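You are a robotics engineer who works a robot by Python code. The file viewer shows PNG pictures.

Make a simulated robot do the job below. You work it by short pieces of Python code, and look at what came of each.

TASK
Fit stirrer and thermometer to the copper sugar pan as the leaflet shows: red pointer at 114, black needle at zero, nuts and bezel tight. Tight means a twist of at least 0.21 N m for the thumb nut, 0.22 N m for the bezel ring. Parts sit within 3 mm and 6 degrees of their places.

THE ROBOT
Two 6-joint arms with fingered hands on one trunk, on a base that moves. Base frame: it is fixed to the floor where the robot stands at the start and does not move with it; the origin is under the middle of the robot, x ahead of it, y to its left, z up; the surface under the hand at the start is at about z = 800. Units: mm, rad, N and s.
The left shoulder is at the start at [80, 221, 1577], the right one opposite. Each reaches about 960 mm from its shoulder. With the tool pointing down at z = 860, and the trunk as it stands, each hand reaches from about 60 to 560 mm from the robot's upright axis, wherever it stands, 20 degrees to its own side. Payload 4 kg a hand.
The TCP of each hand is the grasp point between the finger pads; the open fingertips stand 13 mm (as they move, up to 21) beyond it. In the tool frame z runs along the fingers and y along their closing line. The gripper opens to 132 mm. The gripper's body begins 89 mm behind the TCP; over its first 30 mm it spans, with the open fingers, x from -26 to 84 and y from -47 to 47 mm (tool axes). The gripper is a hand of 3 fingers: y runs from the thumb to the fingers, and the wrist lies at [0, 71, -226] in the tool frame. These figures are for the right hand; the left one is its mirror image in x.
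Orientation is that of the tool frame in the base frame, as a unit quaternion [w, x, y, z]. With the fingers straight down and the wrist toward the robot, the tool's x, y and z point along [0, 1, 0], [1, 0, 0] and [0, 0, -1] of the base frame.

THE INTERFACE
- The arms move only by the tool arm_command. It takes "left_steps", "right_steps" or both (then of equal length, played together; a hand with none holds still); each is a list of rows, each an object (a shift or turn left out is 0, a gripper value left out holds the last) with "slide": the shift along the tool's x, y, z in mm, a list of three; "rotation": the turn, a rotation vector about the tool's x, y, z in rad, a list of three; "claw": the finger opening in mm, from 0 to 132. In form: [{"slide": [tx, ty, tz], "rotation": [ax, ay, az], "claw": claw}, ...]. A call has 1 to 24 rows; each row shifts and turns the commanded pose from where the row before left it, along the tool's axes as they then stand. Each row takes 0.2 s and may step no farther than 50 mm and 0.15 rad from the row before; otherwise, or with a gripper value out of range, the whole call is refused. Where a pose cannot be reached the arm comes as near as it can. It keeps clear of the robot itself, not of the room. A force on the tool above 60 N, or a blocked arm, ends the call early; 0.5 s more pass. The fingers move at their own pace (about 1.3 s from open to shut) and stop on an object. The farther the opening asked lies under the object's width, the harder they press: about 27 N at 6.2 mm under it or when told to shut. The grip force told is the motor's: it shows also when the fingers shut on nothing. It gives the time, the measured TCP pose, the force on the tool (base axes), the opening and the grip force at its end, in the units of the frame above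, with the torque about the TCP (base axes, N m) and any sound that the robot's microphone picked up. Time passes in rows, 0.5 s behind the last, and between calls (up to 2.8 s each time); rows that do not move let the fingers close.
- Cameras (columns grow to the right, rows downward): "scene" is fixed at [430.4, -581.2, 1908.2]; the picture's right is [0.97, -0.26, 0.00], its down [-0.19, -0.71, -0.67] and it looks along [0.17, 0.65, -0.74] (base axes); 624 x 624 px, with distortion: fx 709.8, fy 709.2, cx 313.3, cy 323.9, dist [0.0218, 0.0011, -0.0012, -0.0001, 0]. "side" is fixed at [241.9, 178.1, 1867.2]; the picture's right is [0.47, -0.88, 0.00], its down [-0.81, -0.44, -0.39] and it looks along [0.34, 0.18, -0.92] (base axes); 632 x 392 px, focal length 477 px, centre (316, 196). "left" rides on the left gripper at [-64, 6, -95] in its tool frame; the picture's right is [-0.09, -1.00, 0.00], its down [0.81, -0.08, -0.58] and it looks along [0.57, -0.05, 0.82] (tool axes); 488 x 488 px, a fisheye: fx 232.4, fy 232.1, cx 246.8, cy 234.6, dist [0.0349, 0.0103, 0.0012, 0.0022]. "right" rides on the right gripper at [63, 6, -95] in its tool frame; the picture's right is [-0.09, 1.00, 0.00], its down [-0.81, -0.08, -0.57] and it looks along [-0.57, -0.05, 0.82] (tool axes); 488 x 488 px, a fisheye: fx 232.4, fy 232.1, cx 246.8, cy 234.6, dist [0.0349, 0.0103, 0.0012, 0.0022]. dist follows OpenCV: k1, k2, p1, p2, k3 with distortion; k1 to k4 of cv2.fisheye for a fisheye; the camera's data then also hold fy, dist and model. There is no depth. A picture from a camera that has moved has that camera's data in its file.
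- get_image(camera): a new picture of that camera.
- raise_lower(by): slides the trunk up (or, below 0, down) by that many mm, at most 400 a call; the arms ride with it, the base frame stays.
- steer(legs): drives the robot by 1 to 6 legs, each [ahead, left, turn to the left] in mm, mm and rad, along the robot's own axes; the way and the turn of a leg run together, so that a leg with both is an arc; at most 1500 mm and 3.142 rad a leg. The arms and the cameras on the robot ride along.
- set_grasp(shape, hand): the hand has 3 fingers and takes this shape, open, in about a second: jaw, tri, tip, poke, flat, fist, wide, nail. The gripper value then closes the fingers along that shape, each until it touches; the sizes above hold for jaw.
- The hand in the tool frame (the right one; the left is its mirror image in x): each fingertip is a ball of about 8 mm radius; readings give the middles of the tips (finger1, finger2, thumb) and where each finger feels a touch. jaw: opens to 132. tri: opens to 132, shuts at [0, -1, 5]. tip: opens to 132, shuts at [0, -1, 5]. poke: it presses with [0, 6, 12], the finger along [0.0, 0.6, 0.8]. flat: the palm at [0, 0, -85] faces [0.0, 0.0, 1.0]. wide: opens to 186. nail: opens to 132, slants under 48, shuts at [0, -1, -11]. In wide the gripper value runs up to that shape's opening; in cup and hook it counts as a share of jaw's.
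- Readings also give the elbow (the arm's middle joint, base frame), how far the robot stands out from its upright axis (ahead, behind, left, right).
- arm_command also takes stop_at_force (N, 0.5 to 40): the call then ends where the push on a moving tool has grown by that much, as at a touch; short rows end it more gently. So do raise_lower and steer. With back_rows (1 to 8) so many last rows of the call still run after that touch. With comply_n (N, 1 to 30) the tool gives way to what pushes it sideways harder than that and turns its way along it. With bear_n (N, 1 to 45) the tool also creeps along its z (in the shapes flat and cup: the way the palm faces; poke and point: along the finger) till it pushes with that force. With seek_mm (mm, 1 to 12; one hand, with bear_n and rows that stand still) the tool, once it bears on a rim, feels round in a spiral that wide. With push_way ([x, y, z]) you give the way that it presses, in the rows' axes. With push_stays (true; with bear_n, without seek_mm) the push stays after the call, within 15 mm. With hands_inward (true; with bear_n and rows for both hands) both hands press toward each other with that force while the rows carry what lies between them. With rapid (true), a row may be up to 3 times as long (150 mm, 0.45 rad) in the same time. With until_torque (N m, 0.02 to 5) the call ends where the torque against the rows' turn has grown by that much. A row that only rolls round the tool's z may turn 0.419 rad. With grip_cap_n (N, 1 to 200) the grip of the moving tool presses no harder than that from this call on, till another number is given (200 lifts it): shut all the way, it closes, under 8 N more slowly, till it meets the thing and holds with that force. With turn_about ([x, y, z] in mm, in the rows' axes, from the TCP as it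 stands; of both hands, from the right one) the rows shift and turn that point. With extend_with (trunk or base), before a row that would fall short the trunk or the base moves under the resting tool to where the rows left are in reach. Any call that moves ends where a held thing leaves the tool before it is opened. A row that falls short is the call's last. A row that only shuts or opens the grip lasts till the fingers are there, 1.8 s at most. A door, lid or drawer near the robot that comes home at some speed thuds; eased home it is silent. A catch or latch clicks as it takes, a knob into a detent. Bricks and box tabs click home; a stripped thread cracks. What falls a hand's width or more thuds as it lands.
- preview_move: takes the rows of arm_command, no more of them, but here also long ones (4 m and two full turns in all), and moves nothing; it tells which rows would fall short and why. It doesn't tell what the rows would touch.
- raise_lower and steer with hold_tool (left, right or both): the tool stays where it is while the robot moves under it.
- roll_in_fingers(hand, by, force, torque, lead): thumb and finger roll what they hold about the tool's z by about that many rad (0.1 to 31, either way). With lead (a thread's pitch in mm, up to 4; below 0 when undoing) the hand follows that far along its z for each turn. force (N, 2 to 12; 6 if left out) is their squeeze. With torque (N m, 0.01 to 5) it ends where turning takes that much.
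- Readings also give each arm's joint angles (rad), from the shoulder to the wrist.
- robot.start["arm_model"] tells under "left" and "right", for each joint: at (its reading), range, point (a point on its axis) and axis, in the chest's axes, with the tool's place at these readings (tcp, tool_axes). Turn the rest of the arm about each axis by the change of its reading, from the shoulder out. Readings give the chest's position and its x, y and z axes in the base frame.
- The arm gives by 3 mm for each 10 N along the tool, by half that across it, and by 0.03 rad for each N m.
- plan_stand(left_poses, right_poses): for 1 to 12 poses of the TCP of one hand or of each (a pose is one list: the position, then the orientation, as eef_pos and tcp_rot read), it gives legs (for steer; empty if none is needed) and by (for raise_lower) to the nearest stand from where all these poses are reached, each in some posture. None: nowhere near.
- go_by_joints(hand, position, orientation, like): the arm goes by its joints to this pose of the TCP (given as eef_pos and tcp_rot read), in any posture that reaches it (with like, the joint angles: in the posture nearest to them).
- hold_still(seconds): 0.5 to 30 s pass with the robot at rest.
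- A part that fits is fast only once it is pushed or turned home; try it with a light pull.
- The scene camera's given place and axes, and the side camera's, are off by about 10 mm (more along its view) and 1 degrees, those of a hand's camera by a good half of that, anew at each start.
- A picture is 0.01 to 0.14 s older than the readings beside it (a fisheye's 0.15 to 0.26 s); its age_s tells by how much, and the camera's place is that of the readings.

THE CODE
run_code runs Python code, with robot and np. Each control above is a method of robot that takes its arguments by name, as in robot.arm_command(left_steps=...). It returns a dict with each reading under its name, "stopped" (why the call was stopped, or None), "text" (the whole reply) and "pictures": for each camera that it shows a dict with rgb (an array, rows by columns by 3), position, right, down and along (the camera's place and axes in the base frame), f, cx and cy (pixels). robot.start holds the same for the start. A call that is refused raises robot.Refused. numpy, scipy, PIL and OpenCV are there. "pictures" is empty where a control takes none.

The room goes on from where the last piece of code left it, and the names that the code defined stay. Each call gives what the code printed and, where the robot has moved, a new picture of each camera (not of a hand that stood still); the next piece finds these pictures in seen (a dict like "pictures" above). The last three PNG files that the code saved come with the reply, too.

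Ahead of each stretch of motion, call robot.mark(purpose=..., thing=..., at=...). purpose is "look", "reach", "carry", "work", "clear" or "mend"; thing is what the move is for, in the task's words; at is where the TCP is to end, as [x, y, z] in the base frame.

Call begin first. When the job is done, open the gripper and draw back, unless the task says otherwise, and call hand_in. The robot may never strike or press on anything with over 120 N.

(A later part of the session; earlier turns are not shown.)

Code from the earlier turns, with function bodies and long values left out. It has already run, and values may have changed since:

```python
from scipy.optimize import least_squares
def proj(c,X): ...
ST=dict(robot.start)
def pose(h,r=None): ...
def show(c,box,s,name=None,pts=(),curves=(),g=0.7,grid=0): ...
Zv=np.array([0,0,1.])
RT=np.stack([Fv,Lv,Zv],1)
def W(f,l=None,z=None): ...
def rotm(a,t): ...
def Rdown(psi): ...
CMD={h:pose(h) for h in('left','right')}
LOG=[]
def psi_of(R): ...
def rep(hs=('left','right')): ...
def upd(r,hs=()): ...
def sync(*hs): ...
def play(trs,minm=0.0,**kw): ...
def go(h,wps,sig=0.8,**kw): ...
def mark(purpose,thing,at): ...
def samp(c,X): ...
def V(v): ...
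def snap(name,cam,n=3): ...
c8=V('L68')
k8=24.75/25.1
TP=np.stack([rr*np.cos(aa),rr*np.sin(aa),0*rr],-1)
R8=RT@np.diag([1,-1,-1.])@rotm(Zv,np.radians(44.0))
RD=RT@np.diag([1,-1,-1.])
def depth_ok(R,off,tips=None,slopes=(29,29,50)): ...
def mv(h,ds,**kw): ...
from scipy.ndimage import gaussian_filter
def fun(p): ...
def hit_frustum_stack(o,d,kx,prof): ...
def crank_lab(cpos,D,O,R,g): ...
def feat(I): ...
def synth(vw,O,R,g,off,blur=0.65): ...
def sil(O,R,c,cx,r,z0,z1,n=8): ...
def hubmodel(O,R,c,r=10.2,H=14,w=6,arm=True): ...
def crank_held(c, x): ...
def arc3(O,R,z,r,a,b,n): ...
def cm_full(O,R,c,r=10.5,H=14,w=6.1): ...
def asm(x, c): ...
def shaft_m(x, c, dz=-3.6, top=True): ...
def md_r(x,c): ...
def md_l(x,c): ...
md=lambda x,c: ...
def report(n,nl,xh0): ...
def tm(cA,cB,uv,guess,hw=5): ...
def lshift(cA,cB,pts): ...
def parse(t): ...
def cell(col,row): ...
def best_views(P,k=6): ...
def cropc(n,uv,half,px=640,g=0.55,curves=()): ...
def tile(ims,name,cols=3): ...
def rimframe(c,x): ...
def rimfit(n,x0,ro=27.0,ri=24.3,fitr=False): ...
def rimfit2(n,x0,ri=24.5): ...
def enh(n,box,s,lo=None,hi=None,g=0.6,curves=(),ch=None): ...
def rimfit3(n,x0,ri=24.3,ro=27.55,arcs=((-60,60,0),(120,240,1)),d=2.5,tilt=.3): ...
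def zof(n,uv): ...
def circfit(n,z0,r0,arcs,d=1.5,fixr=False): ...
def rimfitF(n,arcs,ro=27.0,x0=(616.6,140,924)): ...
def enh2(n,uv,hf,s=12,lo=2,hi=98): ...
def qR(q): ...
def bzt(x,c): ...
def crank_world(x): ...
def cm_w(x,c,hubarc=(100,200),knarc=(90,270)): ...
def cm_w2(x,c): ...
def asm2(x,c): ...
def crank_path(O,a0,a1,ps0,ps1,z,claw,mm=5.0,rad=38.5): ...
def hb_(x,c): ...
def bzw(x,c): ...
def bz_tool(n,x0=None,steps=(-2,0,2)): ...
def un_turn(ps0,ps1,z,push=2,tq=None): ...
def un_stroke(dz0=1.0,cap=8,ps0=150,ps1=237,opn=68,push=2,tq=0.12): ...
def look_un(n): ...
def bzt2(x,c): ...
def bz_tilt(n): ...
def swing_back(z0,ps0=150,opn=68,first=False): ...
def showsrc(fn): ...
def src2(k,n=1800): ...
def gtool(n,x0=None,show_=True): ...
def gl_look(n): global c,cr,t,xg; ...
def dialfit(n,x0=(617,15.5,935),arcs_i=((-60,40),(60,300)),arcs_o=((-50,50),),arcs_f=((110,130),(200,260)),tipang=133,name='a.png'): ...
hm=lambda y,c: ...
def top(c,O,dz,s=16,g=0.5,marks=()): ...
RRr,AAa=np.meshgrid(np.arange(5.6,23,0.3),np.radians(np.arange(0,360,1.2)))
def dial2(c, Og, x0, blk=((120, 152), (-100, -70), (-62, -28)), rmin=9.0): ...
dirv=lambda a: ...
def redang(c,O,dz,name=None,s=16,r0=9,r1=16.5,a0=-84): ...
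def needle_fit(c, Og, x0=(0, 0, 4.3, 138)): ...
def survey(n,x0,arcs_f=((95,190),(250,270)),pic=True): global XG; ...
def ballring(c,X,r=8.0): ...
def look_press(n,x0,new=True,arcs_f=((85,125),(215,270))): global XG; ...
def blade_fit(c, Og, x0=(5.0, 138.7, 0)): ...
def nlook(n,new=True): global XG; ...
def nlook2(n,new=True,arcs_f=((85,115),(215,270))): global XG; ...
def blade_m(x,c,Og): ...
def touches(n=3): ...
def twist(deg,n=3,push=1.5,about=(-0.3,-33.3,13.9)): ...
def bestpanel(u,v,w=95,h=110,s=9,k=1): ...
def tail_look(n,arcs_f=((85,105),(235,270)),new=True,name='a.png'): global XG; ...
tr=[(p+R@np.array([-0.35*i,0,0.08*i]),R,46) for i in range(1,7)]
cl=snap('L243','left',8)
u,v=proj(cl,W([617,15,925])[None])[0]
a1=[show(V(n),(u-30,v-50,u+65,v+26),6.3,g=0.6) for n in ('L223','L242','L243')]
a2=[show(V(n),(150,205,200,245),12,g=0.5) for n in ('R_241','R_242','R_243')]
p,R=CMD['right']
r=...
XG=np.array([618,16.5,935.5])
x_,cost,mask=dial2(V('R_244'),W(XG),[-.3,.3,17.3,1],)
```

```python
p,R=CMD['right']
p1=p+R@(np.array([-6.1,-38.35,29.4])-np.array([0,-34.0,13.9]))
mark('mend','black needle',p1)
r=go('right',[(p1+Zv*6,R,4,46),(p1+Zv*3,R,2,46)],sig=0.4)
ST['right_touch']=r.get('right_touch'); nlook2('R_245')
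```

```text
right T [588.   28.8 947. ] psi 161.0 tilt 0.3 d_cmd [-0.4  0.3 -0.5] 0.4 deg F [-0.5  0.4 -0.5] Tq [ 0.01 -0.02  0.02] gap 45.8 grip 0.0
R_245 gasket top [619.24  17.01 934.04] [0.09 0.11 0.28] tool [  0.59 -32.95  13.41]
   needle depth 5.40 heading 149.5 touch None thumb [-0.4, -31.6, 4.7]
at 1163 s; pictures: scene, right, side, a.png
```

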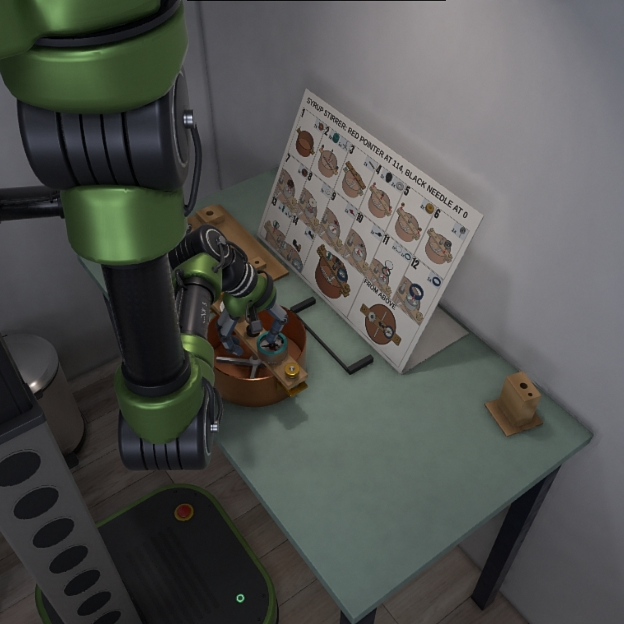

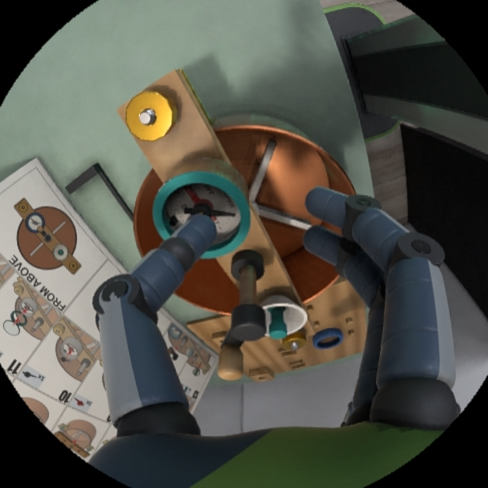

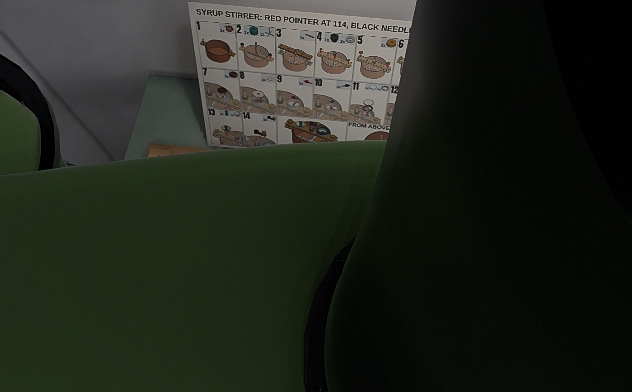

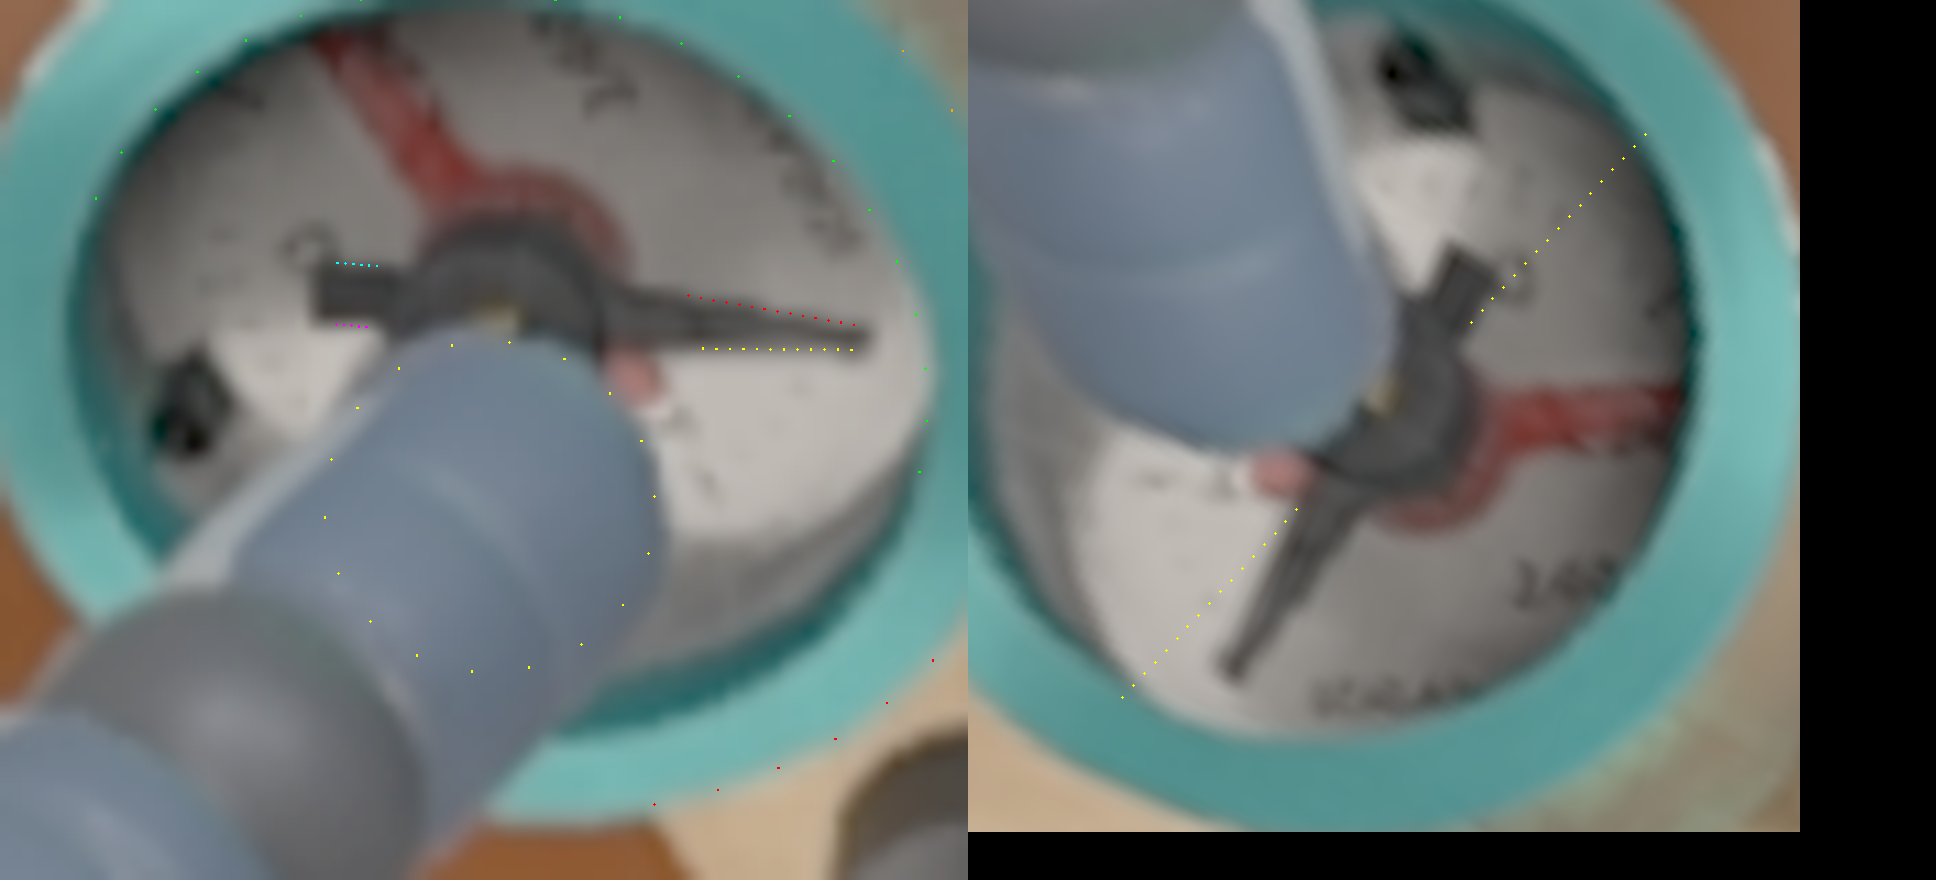

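```python
r=mv('right',[(0,0,-1.5)]*3+[(0,0,-0.8)]*5,stop_at_force=3); print(r.get('right_touch'))
r=upd(robot.arm_command(right_steps=[{}]*5,bear_n=22)); rep(('right',)); print(r['text'].split('\n')[0],r.get('right_touch'),r['right_fingertips'],r.get('heard'),r.get('right_mean force'))
nlook2('R_246')
```

```text
STOPPED: stopped in row 7 (right hand): the force on the tool changed by as much as was asked; the commanded pose now lies on the row's line, as far along as the tool got
right T [588.2  28.4 942.2] psi 161.0 tilt 0.3 d_cmd [0. 0. 0.] 0.0 deg F [-0.1  0.2  1.4] Tq [ 0.01 -0.    0.04] gap 46.3 grip 0.2
[None, None, [-1.1, -35.2, 14.4]]
right T [589.3  27.3 941.1] psi 160.7 tilt 1.5 d_cmd [ 1.2 -1.1 -1.1] 1.5 deg F [-1.9 -2.8 23.7] Tq [-0.3  -0.69 -0.06] gap 46.0 grip 0.1
clock: 1166.3 [None, None, [0.8, -33.8, 13.7]] [[11.9, 29.9, 4.5], [-12.5, 30.4, 5.2], [-0.1, -30.9, 3.9]] None [-0.12, -2.23, 17.45]
R_246 gasket top [618.03  17.73 935.48] [0.09 0.08 0.24] tool [  0.37 -31.7    6.76]
   needle depth 6.05 heading 148.5 touch [None, None, [0.8, -33.8, 13.7]] thumb [-0.1, -30.9, 3.9]
at 1166 s; pictures: scene, right, side, a.png
```

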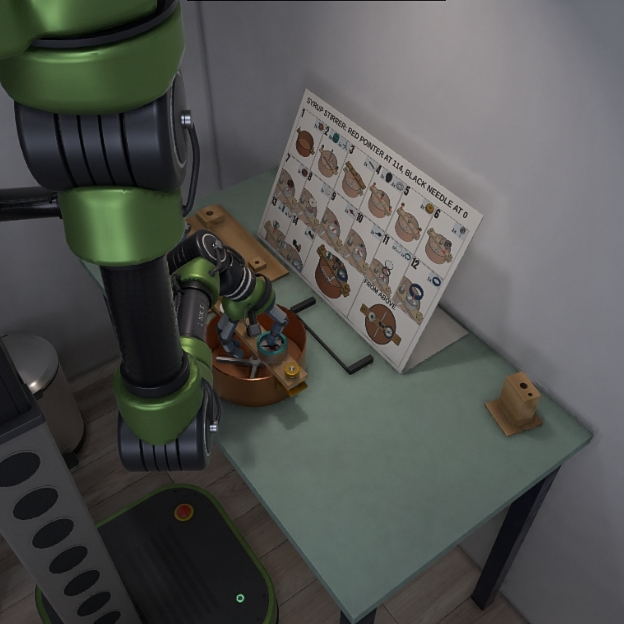

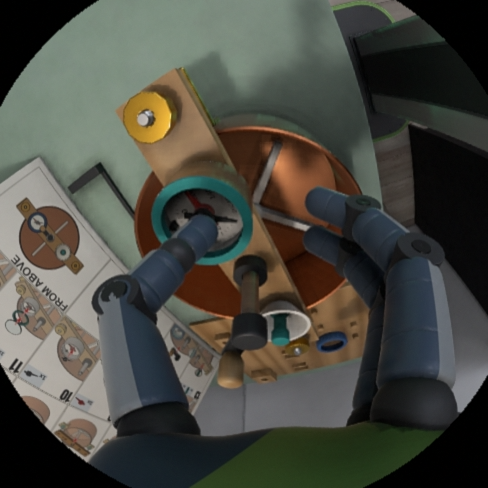

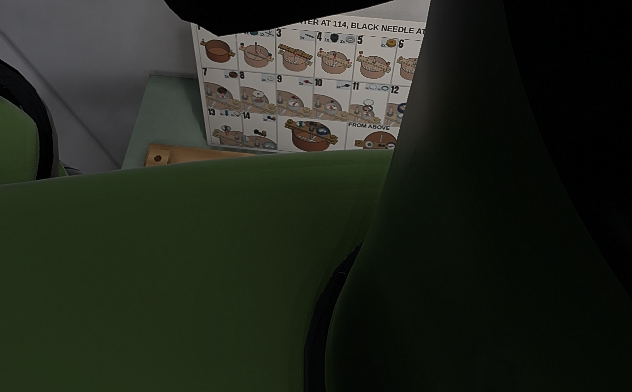

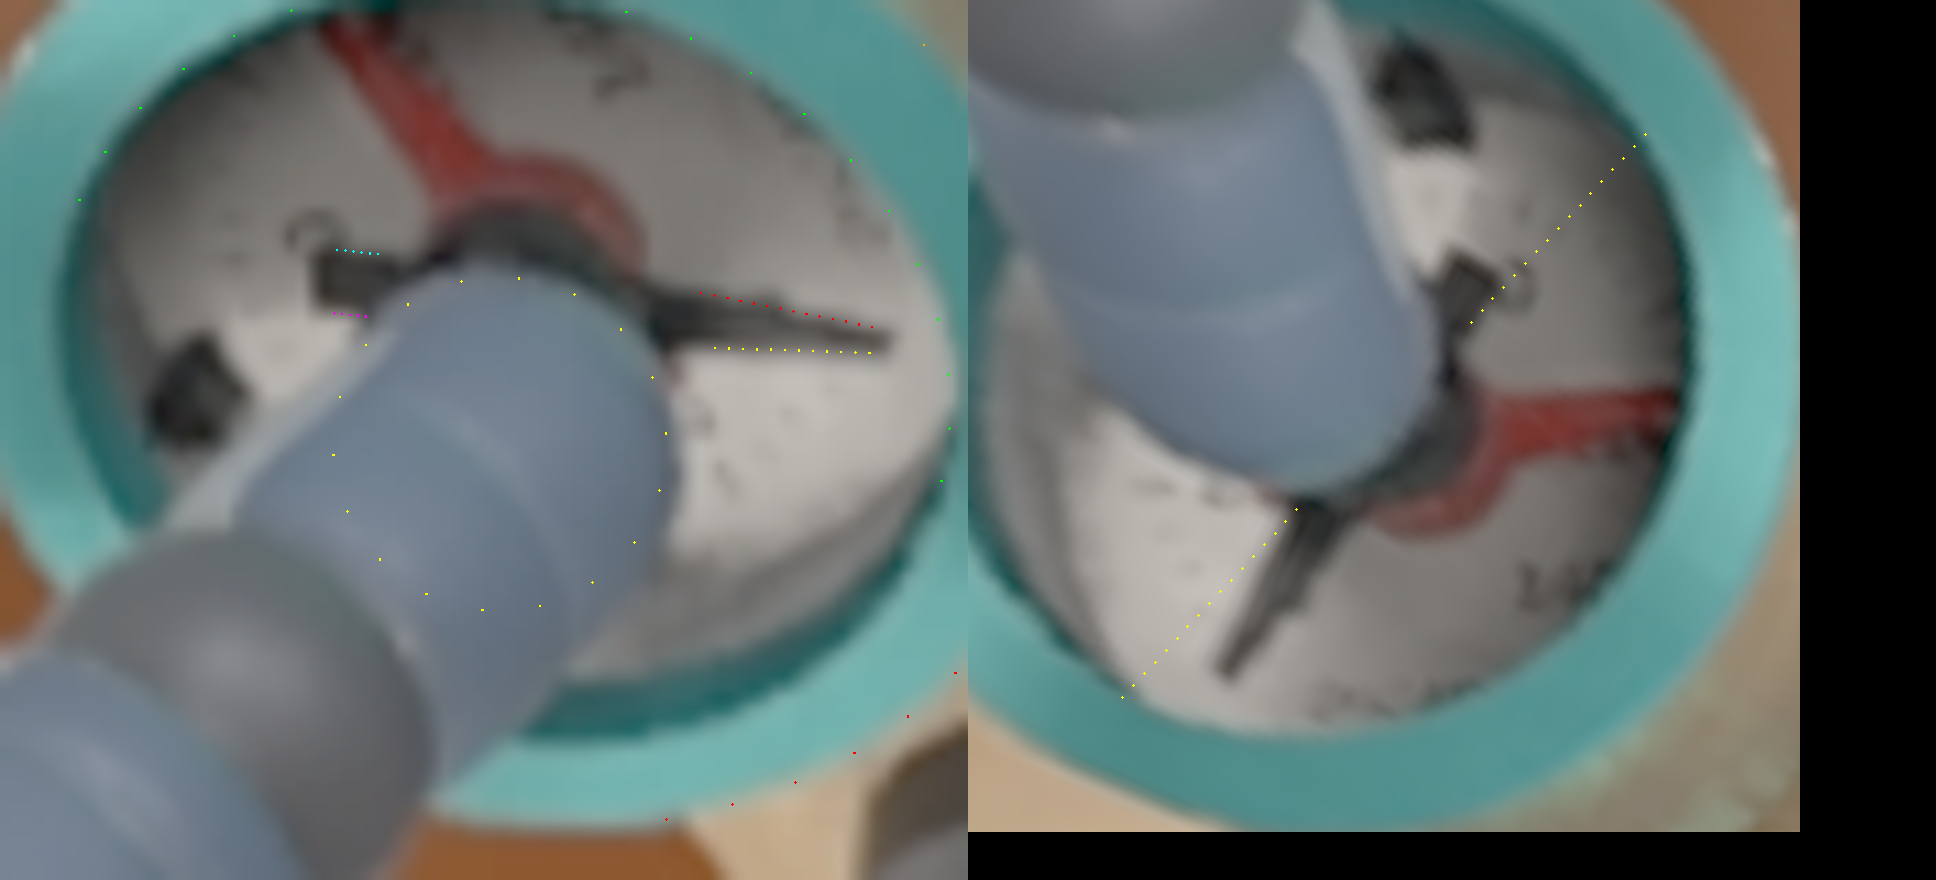

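```python
a_=np.radians(12); ab=np.array([0.3,-33.3,13.7])
r=upd(robot.arm_command(right_steps=[{'rotation':[0,0,a_/6]}]*6+[{},{}],turn_about=list(ab),bear_n=23))
p,R=CMD['right']; R2=R@rotm(Zv,a_); CMD['right']=(p+R@ab-R2@ab,R2); rep(('right',)); print(r['text'].split('\n')[0],r.get('right_touch'),r.get('heard'),r.get('right_mean force'),r['right_wrist_torque'])
nlook2('R_247')
```

```text
right T [591.3  35.4 942. ] psi 149.1 tilt 1.7 d_cmd [ 0.1  0.7 -0.2] 1.6 deg F [-3.9 -0.5 22.7] Tq [-0.48 -0.66 -0.01] gap 46.0 grip 0.1
clock: 1168.0 [None, None, [1.4, -34.9, 14.0]] None [-2.68, -2.31, 22.79] [-0.2, -0.79, -0.01]
R_247 gasket top [618.85  17.06 934.84] [0.09 0.07 0.21] tool [  0.85 -32.79   7.4 ]
   needle depth 6.14 heading 146.4 touch [None, None, [1.4, -34.9, 14.0]] thumb [0.5, -31.8, 5.0]
at 1168 s; pictures: scene, right, side, a.png
```

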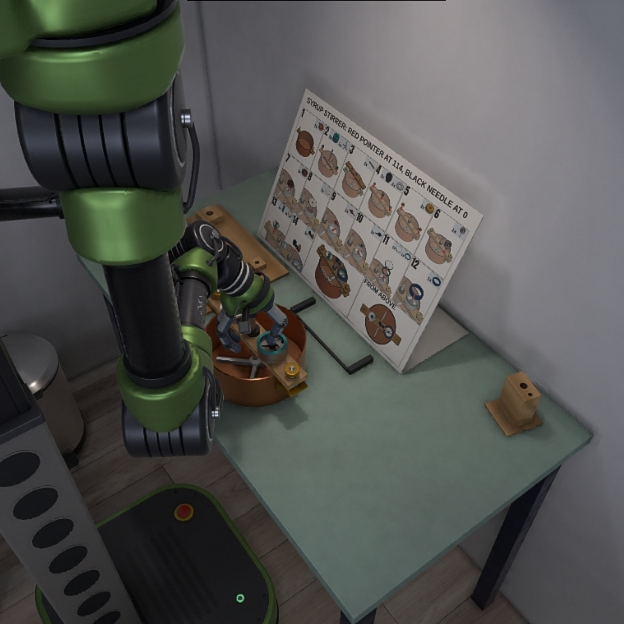

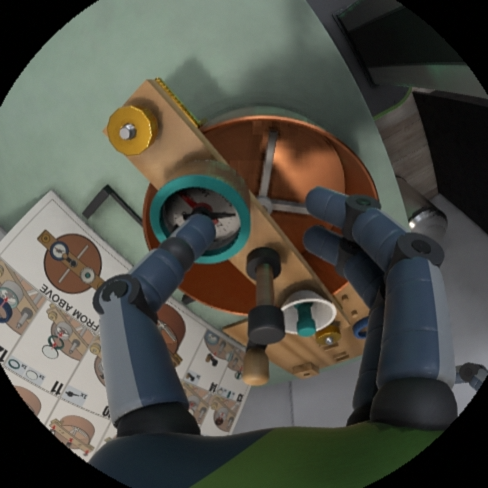

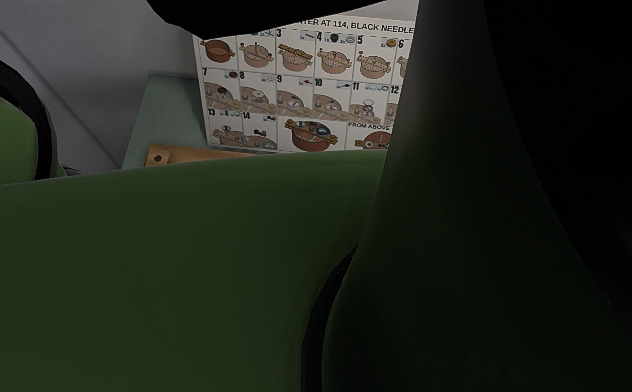

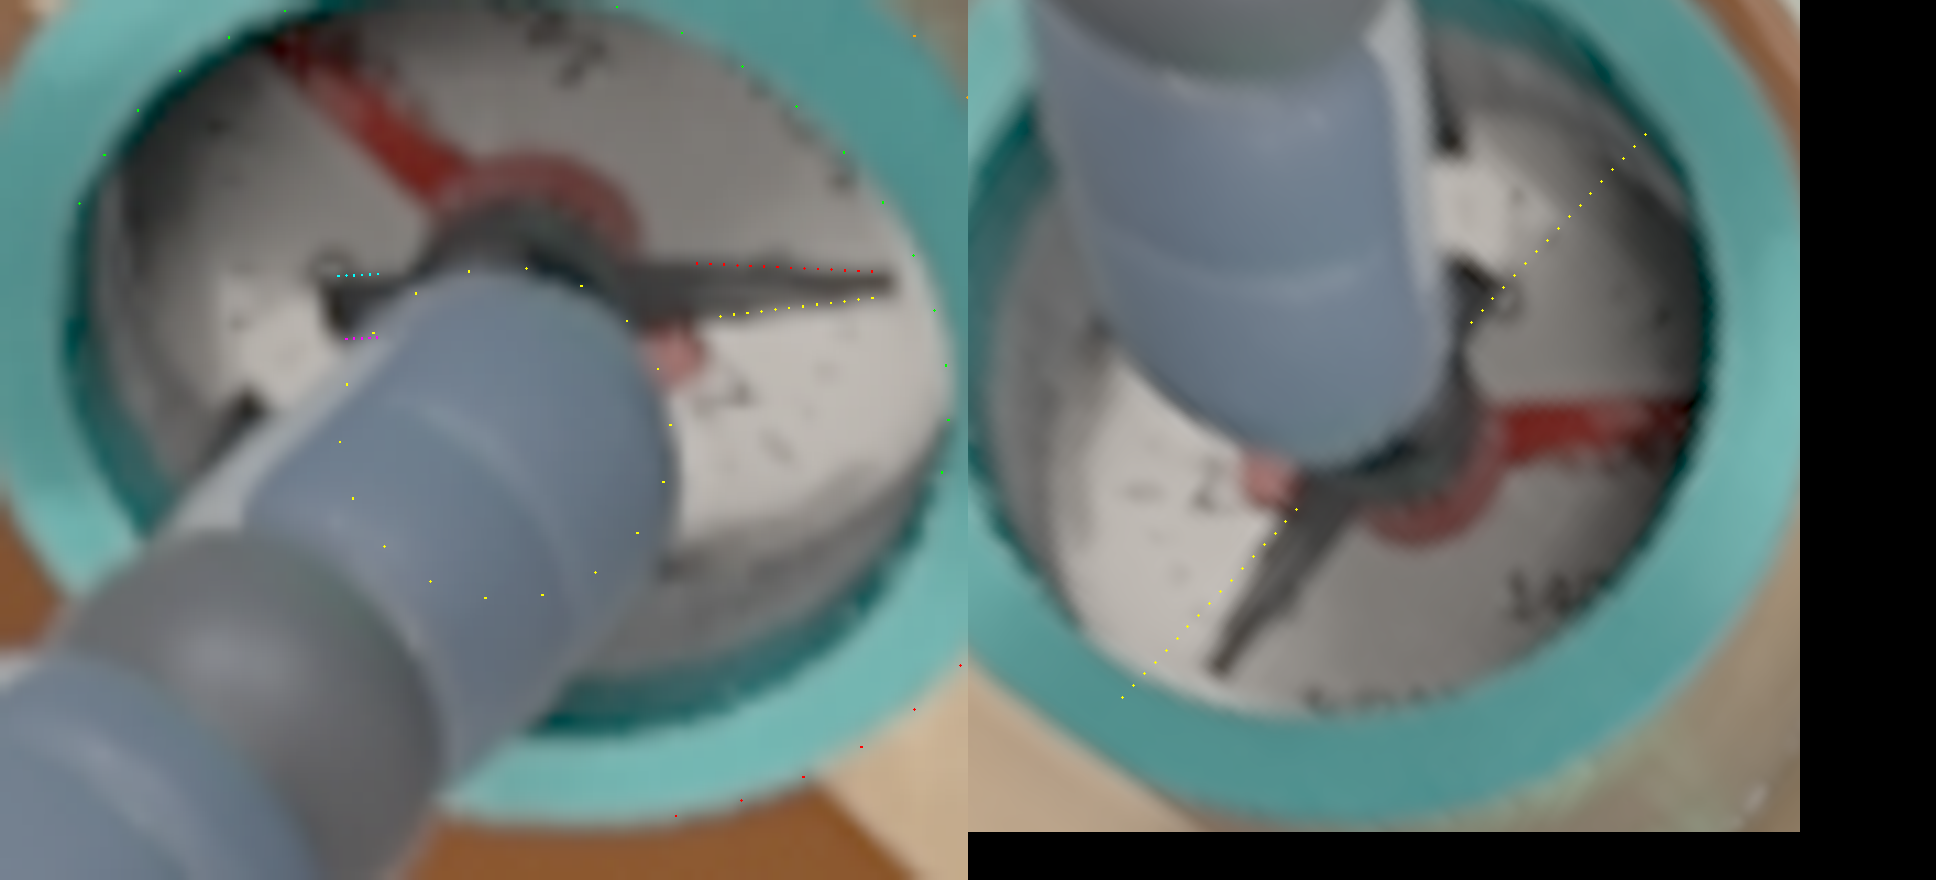

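```python
p,R=pose('right'); R=CMD['right'][1]
r=upd(robot.arm_command(right_steps=[{'slide':[0,0,-3.5]},{'slide':[0,0,-4]},{'slide':[0,0,-6]},{'slide':[0,0,-10]},{'slide':[0,0,-10]}])); sync('right'); rep(('right',)); print(r.get('right_touch'),r.get('heard'))
CMD['right']=(CMD['right'][0],Rdown(psi_of(CMD['right'][1])))
ST['right_touch']=None
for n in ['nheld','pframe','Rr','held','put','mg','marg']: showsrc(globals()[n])
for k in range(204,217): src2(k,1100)
```

```text
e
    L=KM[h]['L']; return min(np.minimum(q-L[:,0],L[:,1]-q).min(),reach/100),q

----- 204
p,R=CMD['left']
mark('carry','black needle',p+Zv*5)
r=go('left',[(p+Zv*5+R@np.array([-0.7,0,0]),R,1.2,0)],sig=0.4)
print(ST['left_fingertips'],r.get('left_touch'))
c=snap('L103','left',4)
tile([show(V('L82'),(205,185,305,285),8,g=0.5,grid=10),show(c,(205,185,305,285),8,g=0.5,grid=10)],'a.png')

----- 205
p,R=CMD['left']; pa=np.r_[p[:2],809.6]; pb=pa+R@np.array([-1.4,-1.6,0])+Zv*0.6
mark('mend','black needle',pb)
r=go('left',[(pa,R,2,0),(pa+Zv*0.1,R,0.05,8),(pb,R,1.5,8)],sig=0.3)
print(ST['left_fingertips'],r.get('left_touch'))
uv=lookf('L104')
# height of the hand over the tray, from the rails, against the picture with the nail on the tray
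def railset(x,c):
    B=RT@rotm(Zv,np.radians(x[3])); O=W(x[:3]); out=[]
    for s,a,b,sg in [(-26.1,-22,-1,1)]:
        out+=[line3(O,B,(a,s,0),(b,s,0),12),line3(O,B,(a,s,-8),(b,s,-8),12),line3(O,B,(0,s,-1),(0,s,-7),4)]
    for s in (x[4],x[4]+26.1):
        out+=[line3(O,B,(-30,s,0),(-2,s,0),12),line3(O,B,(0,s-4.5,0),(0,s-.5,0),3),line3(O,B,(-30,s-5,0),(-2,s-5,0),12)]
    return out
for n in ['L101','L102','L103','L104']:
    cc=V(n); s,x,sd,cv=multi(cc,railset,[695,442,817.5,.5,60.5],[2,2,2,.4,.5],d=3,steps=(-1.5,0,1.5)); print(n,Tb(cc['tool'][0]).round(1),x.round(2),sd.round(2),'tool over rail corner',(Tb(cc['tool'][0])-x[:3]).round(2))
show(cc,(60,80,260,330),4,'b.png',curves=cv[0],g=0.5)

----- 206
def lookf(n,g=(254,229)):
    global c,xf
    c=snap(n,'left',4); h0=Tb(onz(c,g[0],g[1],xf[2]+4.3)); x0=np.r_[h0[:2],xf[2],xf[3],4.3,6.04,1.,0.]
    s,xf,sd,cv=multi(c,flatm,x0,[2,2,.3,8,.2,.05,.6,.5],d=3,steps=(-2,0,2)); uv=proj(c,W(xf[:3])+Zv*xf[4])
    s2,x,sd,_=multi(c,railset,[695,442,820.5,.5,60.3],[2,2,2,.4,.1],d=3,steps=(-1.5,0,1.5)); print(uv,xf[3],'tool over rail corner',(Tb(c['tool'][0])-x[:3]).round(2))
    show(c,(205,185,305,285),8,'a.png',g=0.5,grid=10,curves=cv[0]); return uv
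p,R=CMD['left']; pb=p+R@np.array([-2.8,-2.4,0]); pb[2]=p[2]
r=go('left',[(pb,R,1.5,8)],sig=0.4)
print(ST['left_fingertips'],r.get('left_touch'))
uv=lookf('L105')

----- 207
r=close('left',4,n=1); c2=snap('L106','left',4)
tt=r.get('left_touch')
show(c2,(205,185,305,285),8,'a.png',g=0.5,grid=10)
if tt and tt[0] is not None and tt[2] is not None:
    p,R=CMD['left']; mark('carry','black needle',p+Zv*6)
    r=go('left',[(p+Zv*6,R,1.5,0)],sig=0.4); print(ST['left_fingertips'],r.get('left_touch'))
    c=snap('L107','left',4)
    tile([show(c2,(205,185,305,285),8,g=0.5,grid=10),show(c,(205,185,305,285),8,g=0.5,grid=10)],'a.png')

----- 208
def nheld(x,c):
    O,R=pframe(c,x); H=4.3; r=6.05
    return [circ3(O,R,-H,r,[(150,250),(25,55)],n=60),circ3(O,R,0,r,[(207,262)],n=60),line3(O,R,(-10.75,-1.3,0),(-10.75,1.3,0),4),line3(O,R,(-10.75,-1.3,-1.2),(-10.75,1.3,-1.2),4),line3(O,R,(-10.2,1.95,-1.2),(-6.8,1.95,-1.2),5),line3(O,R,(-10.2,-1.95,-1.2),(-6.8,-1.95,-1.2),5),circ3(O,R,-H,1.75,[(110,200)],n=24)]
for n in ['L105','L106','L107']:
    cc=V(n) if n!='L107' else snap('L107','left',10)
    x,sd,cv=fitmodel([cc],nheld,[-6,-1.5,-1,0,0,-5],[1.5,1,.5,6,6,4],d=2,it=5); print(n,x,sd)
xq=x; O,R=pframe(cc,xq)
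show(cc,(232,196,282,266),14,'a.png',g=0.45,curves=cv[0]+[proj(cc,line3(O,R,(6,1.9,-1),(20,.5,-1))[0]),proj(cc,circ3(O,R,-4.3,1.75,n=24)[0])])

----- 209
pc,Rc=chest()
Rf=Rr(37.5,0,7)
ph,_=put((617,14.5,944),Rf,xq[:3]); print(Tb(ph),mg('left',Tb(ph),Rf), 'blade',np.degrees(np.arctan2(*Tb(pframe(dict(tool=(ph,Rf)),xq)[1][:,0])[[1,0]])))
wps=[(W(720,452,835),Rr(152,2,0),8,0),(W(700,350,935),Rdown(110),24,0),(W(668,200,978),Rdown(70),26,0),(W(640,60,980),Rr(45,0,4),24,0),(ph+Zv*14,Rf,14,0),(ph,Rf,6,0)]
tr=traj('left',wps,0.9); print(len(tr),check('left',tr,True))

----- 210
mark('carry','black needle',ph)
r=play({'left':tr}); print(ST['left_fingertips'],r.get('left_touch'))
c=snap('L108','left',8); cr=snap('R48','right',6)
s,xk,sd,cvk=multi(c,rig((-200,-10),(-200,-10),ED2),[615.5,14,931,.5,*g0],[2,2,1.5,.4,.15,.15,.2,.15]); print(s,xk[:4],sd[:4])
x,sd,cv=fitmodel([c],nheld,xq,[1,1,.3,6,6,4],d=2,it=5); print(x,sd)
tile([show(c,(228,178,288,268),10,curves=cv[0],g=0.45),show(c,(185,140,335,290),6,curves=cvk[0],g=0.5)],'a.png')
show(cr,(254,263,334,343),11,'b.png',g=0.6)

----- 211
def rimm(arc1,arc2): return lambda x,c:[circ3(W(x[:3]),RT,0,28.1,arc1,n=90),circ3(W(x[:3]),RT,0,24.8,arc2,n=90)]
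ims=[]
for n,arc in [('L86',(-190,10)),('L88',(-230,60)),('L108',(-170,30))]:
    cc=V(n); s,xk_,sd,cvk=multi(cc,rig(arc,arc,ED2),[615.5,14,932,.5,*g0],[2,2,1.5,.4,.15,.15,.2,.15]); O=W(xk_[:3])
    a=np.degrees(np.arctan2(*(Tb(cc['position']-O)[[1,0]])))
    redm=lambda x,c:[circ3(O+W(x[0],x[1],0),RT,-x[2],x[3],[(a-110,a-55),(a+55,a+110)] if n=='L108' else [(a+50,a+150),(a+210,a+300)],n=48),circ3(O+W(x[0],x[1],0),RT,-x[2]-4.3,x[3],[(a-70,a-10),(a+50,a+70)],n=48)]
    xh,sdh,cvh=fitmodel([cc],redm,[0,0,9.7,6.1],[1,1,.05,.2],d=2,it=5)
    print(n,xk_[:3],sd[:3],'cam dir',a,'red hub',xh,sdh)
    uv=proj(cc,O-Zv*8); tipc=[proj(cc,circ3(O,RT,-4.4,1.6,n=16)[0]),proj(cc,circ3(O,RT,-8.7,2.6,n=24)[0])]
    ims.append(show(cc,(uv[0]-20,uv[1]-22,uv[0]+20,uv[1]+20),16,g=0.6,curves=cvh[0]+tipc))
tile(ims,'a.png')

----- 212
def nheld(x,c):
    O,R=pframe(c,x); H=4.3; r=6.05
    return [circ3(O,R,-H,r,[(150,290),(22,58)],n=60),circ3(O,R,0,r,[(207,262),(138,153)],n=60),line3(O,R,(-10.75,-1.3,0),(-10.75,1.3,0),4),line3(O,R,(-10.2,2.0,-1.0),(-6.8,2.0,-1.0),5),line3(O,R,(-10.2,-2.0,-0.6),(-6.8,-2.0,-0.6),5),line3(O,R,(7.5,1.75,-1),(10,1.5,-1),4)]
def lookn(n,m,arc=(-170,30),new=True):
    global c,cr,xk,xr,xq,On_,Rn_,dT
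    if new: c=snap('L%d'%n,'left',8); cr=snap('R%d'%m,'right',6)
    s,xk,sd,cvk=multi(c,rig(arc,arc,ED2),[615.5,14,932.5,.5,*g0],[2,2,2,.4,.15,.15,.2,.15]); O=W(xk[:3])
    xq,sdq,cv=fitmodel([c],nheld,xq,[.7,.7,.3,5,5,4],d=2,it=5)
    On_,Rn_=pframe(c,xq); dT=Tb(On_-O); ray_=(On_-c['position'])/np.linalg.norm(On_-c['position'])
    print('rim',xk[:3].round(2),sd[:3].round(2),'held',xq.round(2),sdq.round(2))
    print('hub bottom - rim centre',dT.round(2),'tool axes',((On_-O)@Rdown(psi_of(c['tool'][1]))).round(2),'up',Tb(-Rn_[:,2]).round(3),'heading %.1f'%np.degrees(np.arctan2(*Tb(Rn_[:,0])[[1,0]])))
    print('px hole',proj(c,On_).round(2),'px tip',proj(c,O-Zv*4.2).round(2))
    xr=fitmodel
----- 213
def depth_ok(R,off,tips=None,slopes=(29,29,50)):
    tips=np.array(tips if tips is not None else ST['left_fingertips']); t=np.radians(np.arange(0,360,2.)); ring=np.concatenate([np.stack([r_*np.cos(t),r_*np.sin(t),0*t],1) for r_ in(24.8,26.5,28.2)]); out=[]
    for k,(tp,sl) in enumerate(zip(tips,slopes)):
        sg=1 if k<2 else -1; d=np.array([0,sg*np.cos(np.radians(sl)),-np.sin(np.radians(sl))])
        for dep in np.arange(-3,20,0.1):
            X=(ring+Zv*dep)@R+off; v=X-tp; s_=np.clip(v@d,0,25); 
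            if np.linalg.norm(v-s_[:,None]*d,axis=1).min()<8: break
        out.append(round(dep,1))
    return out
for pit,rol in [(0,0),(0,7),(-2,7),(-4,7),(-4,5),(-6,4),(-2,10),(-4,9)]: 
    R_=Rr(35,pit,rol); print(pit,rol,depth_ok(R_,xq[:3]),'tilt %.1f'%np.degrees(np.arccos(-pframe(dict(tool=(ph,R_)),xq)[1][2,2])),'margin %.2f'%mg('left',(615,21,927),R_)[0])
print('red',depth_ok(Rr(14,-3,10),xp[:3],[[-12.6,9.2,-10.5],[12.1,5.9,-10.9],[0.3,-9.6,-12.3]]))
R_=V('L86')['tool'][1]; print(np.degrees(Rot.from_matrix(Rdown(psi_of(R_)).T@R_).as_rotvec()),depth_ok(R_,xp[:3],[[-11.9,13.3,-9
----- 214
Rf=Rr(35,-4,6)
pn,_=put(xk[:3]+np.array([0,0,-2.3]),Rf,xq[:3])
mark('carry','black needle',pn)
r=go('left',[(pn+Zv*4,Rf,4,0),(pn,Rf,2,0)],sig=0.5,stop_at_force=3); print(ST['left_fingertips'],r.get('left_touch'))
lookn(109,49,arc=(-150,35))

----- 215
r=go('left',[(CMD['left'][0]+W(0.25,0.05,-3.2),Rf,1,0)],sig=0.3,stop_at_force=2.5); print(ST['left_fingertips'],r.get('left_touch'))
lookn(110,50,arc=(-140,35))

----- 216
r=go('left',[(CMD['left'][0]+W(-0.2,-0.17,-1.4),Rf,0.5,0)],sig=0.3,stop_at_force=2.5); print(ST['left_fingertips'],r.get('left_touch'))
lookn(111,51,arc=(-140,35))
at 1170 s; pictures: scene, right, side
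```

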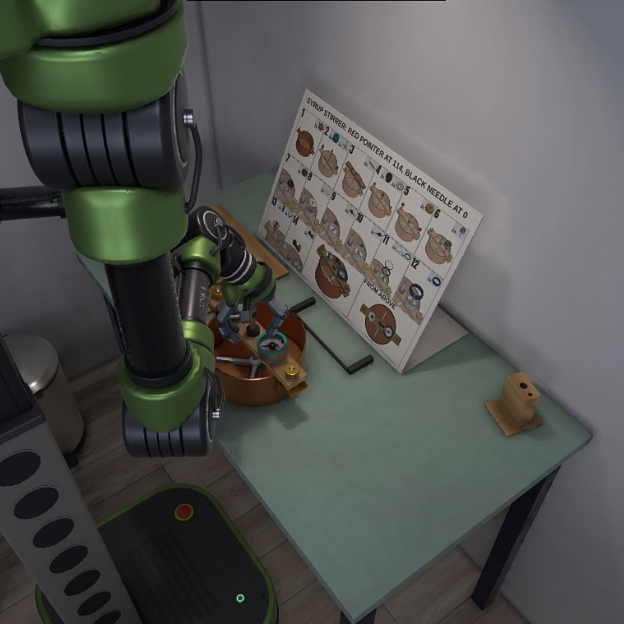

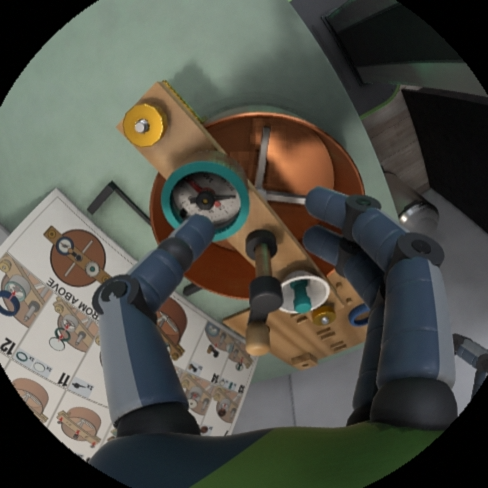

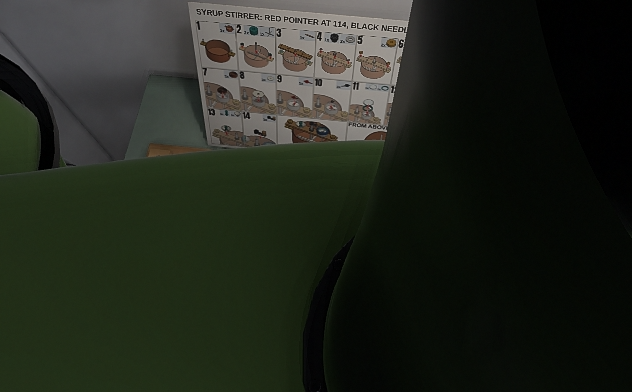

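```python
snap('R_248','right',32)
XG,cv,a0=dialfit('R_248',[618.5,17,935],arcs_f=((85,125),(215,270))); Og=W(XG); c=V('R_248')
def dial2(c,Og,x0,nd=138,rmin=9.0,extra=None):
    def P(x): return Og+W(x[0],x[1],-x[2])+TP@(RD@rotm(Zv,np.radians(-x[3]))).T
    X=P(np.array(x0)); d=c['position']-X; Q=X+d*((Og[2]-X[...,2])/d[...,2])[...,None]; mask=(np.linalg.norm((Q-Og)[...,:2],axis=-1)<21.2)&(RRr>rmin)&(RRr<20.5)
    for dz,test in ((5.5,lambda q:np.linalg.norm(q,axis=-1)<7.5),(9.5,lambda q:np.linalg.norm(q,axis=-1)<7.5),(9.5,lambda q:(abs(q@dirv(nd+90))<3.2)&(q@dirv(nd)>-12.5)),(14.5,lambda q:(abs(q@dirv(-84+90))<3.4)&(q@dirv(-84)>-12))):
        Qz=X+d*((Og[2]-dz-X[...,2])/d[...,2])[...,None]; q=((Qz-Og)@RT)[...,:2]; mask&=~test(q)
    g_=samp(c,X); mask&=~(g_[...,2]>g_[...,0]*1.08)      # blue fingers
    def nrm(g): 
        g=np.log(g+5); m=mask.astype(float); return (g-gaussian_filter(g*m,(4,6),mode=('wrap','nearest'))/np.maximum(gaussian_filter(m,(4,6),mode=('wrap','nearest')),1e-3))*m
    T0=nrm(gaussian_filter(samp(c8,W(725.76,379.68,811)+TP/k8@R8.T)[...,1],(0.8,1.0),mode=('wrap','nearest')))
    x0=np.array(x0,float)
    f=lambda x:np.r_[(nrm(samp(c,P(x))[...,1])-T0*0.7).ravel(),(x-x0)[:3]*0.03]
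    best=None
    for dd in (-1.5,0,1.5):
        for da in (-2,2):
            s=least_squares(f,x0+[0,0,dd,da],jac=lambda x:np.stack([(f(x+d)-f(x-d))/2/d.sum() for d in np.diag([.2,.2,.4,.4])],1),loss='soft_l1',f_scale=0.05)
            if best is None or s.cost<best.cost: best=s
    return best.x,best.cost,mask
x_,cost,mask=dial2(c,Og,[0,0,17.5,0],nd=147); print('dial',x_.round(2),cost)
xn,sd,cvn=needle_fit(c,Og,(0,0,6,147)); print('needle',xn.round(2),sd.round(2),'error',round(xn[3]-133-x_[3],1))
redang(c,Og,15.0,r0=8.5,r1=15,a0=-83)
u,v=proj(c,Og[None])[0]
tile([show(c,(u-40,v-38,u+40,v+38),11,g=0.5,curves=cvn[0]),top(c,Og,17.5,g=0.5,marks=(133+x_[3],-83.7+x_[3]))],'a.png',2)
tile([show(V(n),(195,150,325,290),4.8,g=0.45) for n in ('L107','L114','L117')]+[show(V(n),(254,263,334,349),7.8,g=0.6) for n in ('R48','R54','R57')],'b.png',3)
```

```text
R_248 gasket top [619.93  17.49 934.94] [0.11 0.09 0.31] tool [  0.88 -33.21  29.66]
dial [ 3.64  1.68 23.83  0.54] 8.390063981770622
needle [  0.34  -0.31   5.47 149.23] [0.24 0.17 0.5  0.43] error 15.7
dz 15.0 line dir -85.6, offset at axis 1.49 through axis -79.1 [[8.5, 1.15, 3.38], [10.0, 1.0, 3.62], [11.5, 0.98, 3.51], [13.0, 0.9, 3.41], [14.5, 0.79, 3.24]]
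at 1170 s; pictures: a.png, b.png
```

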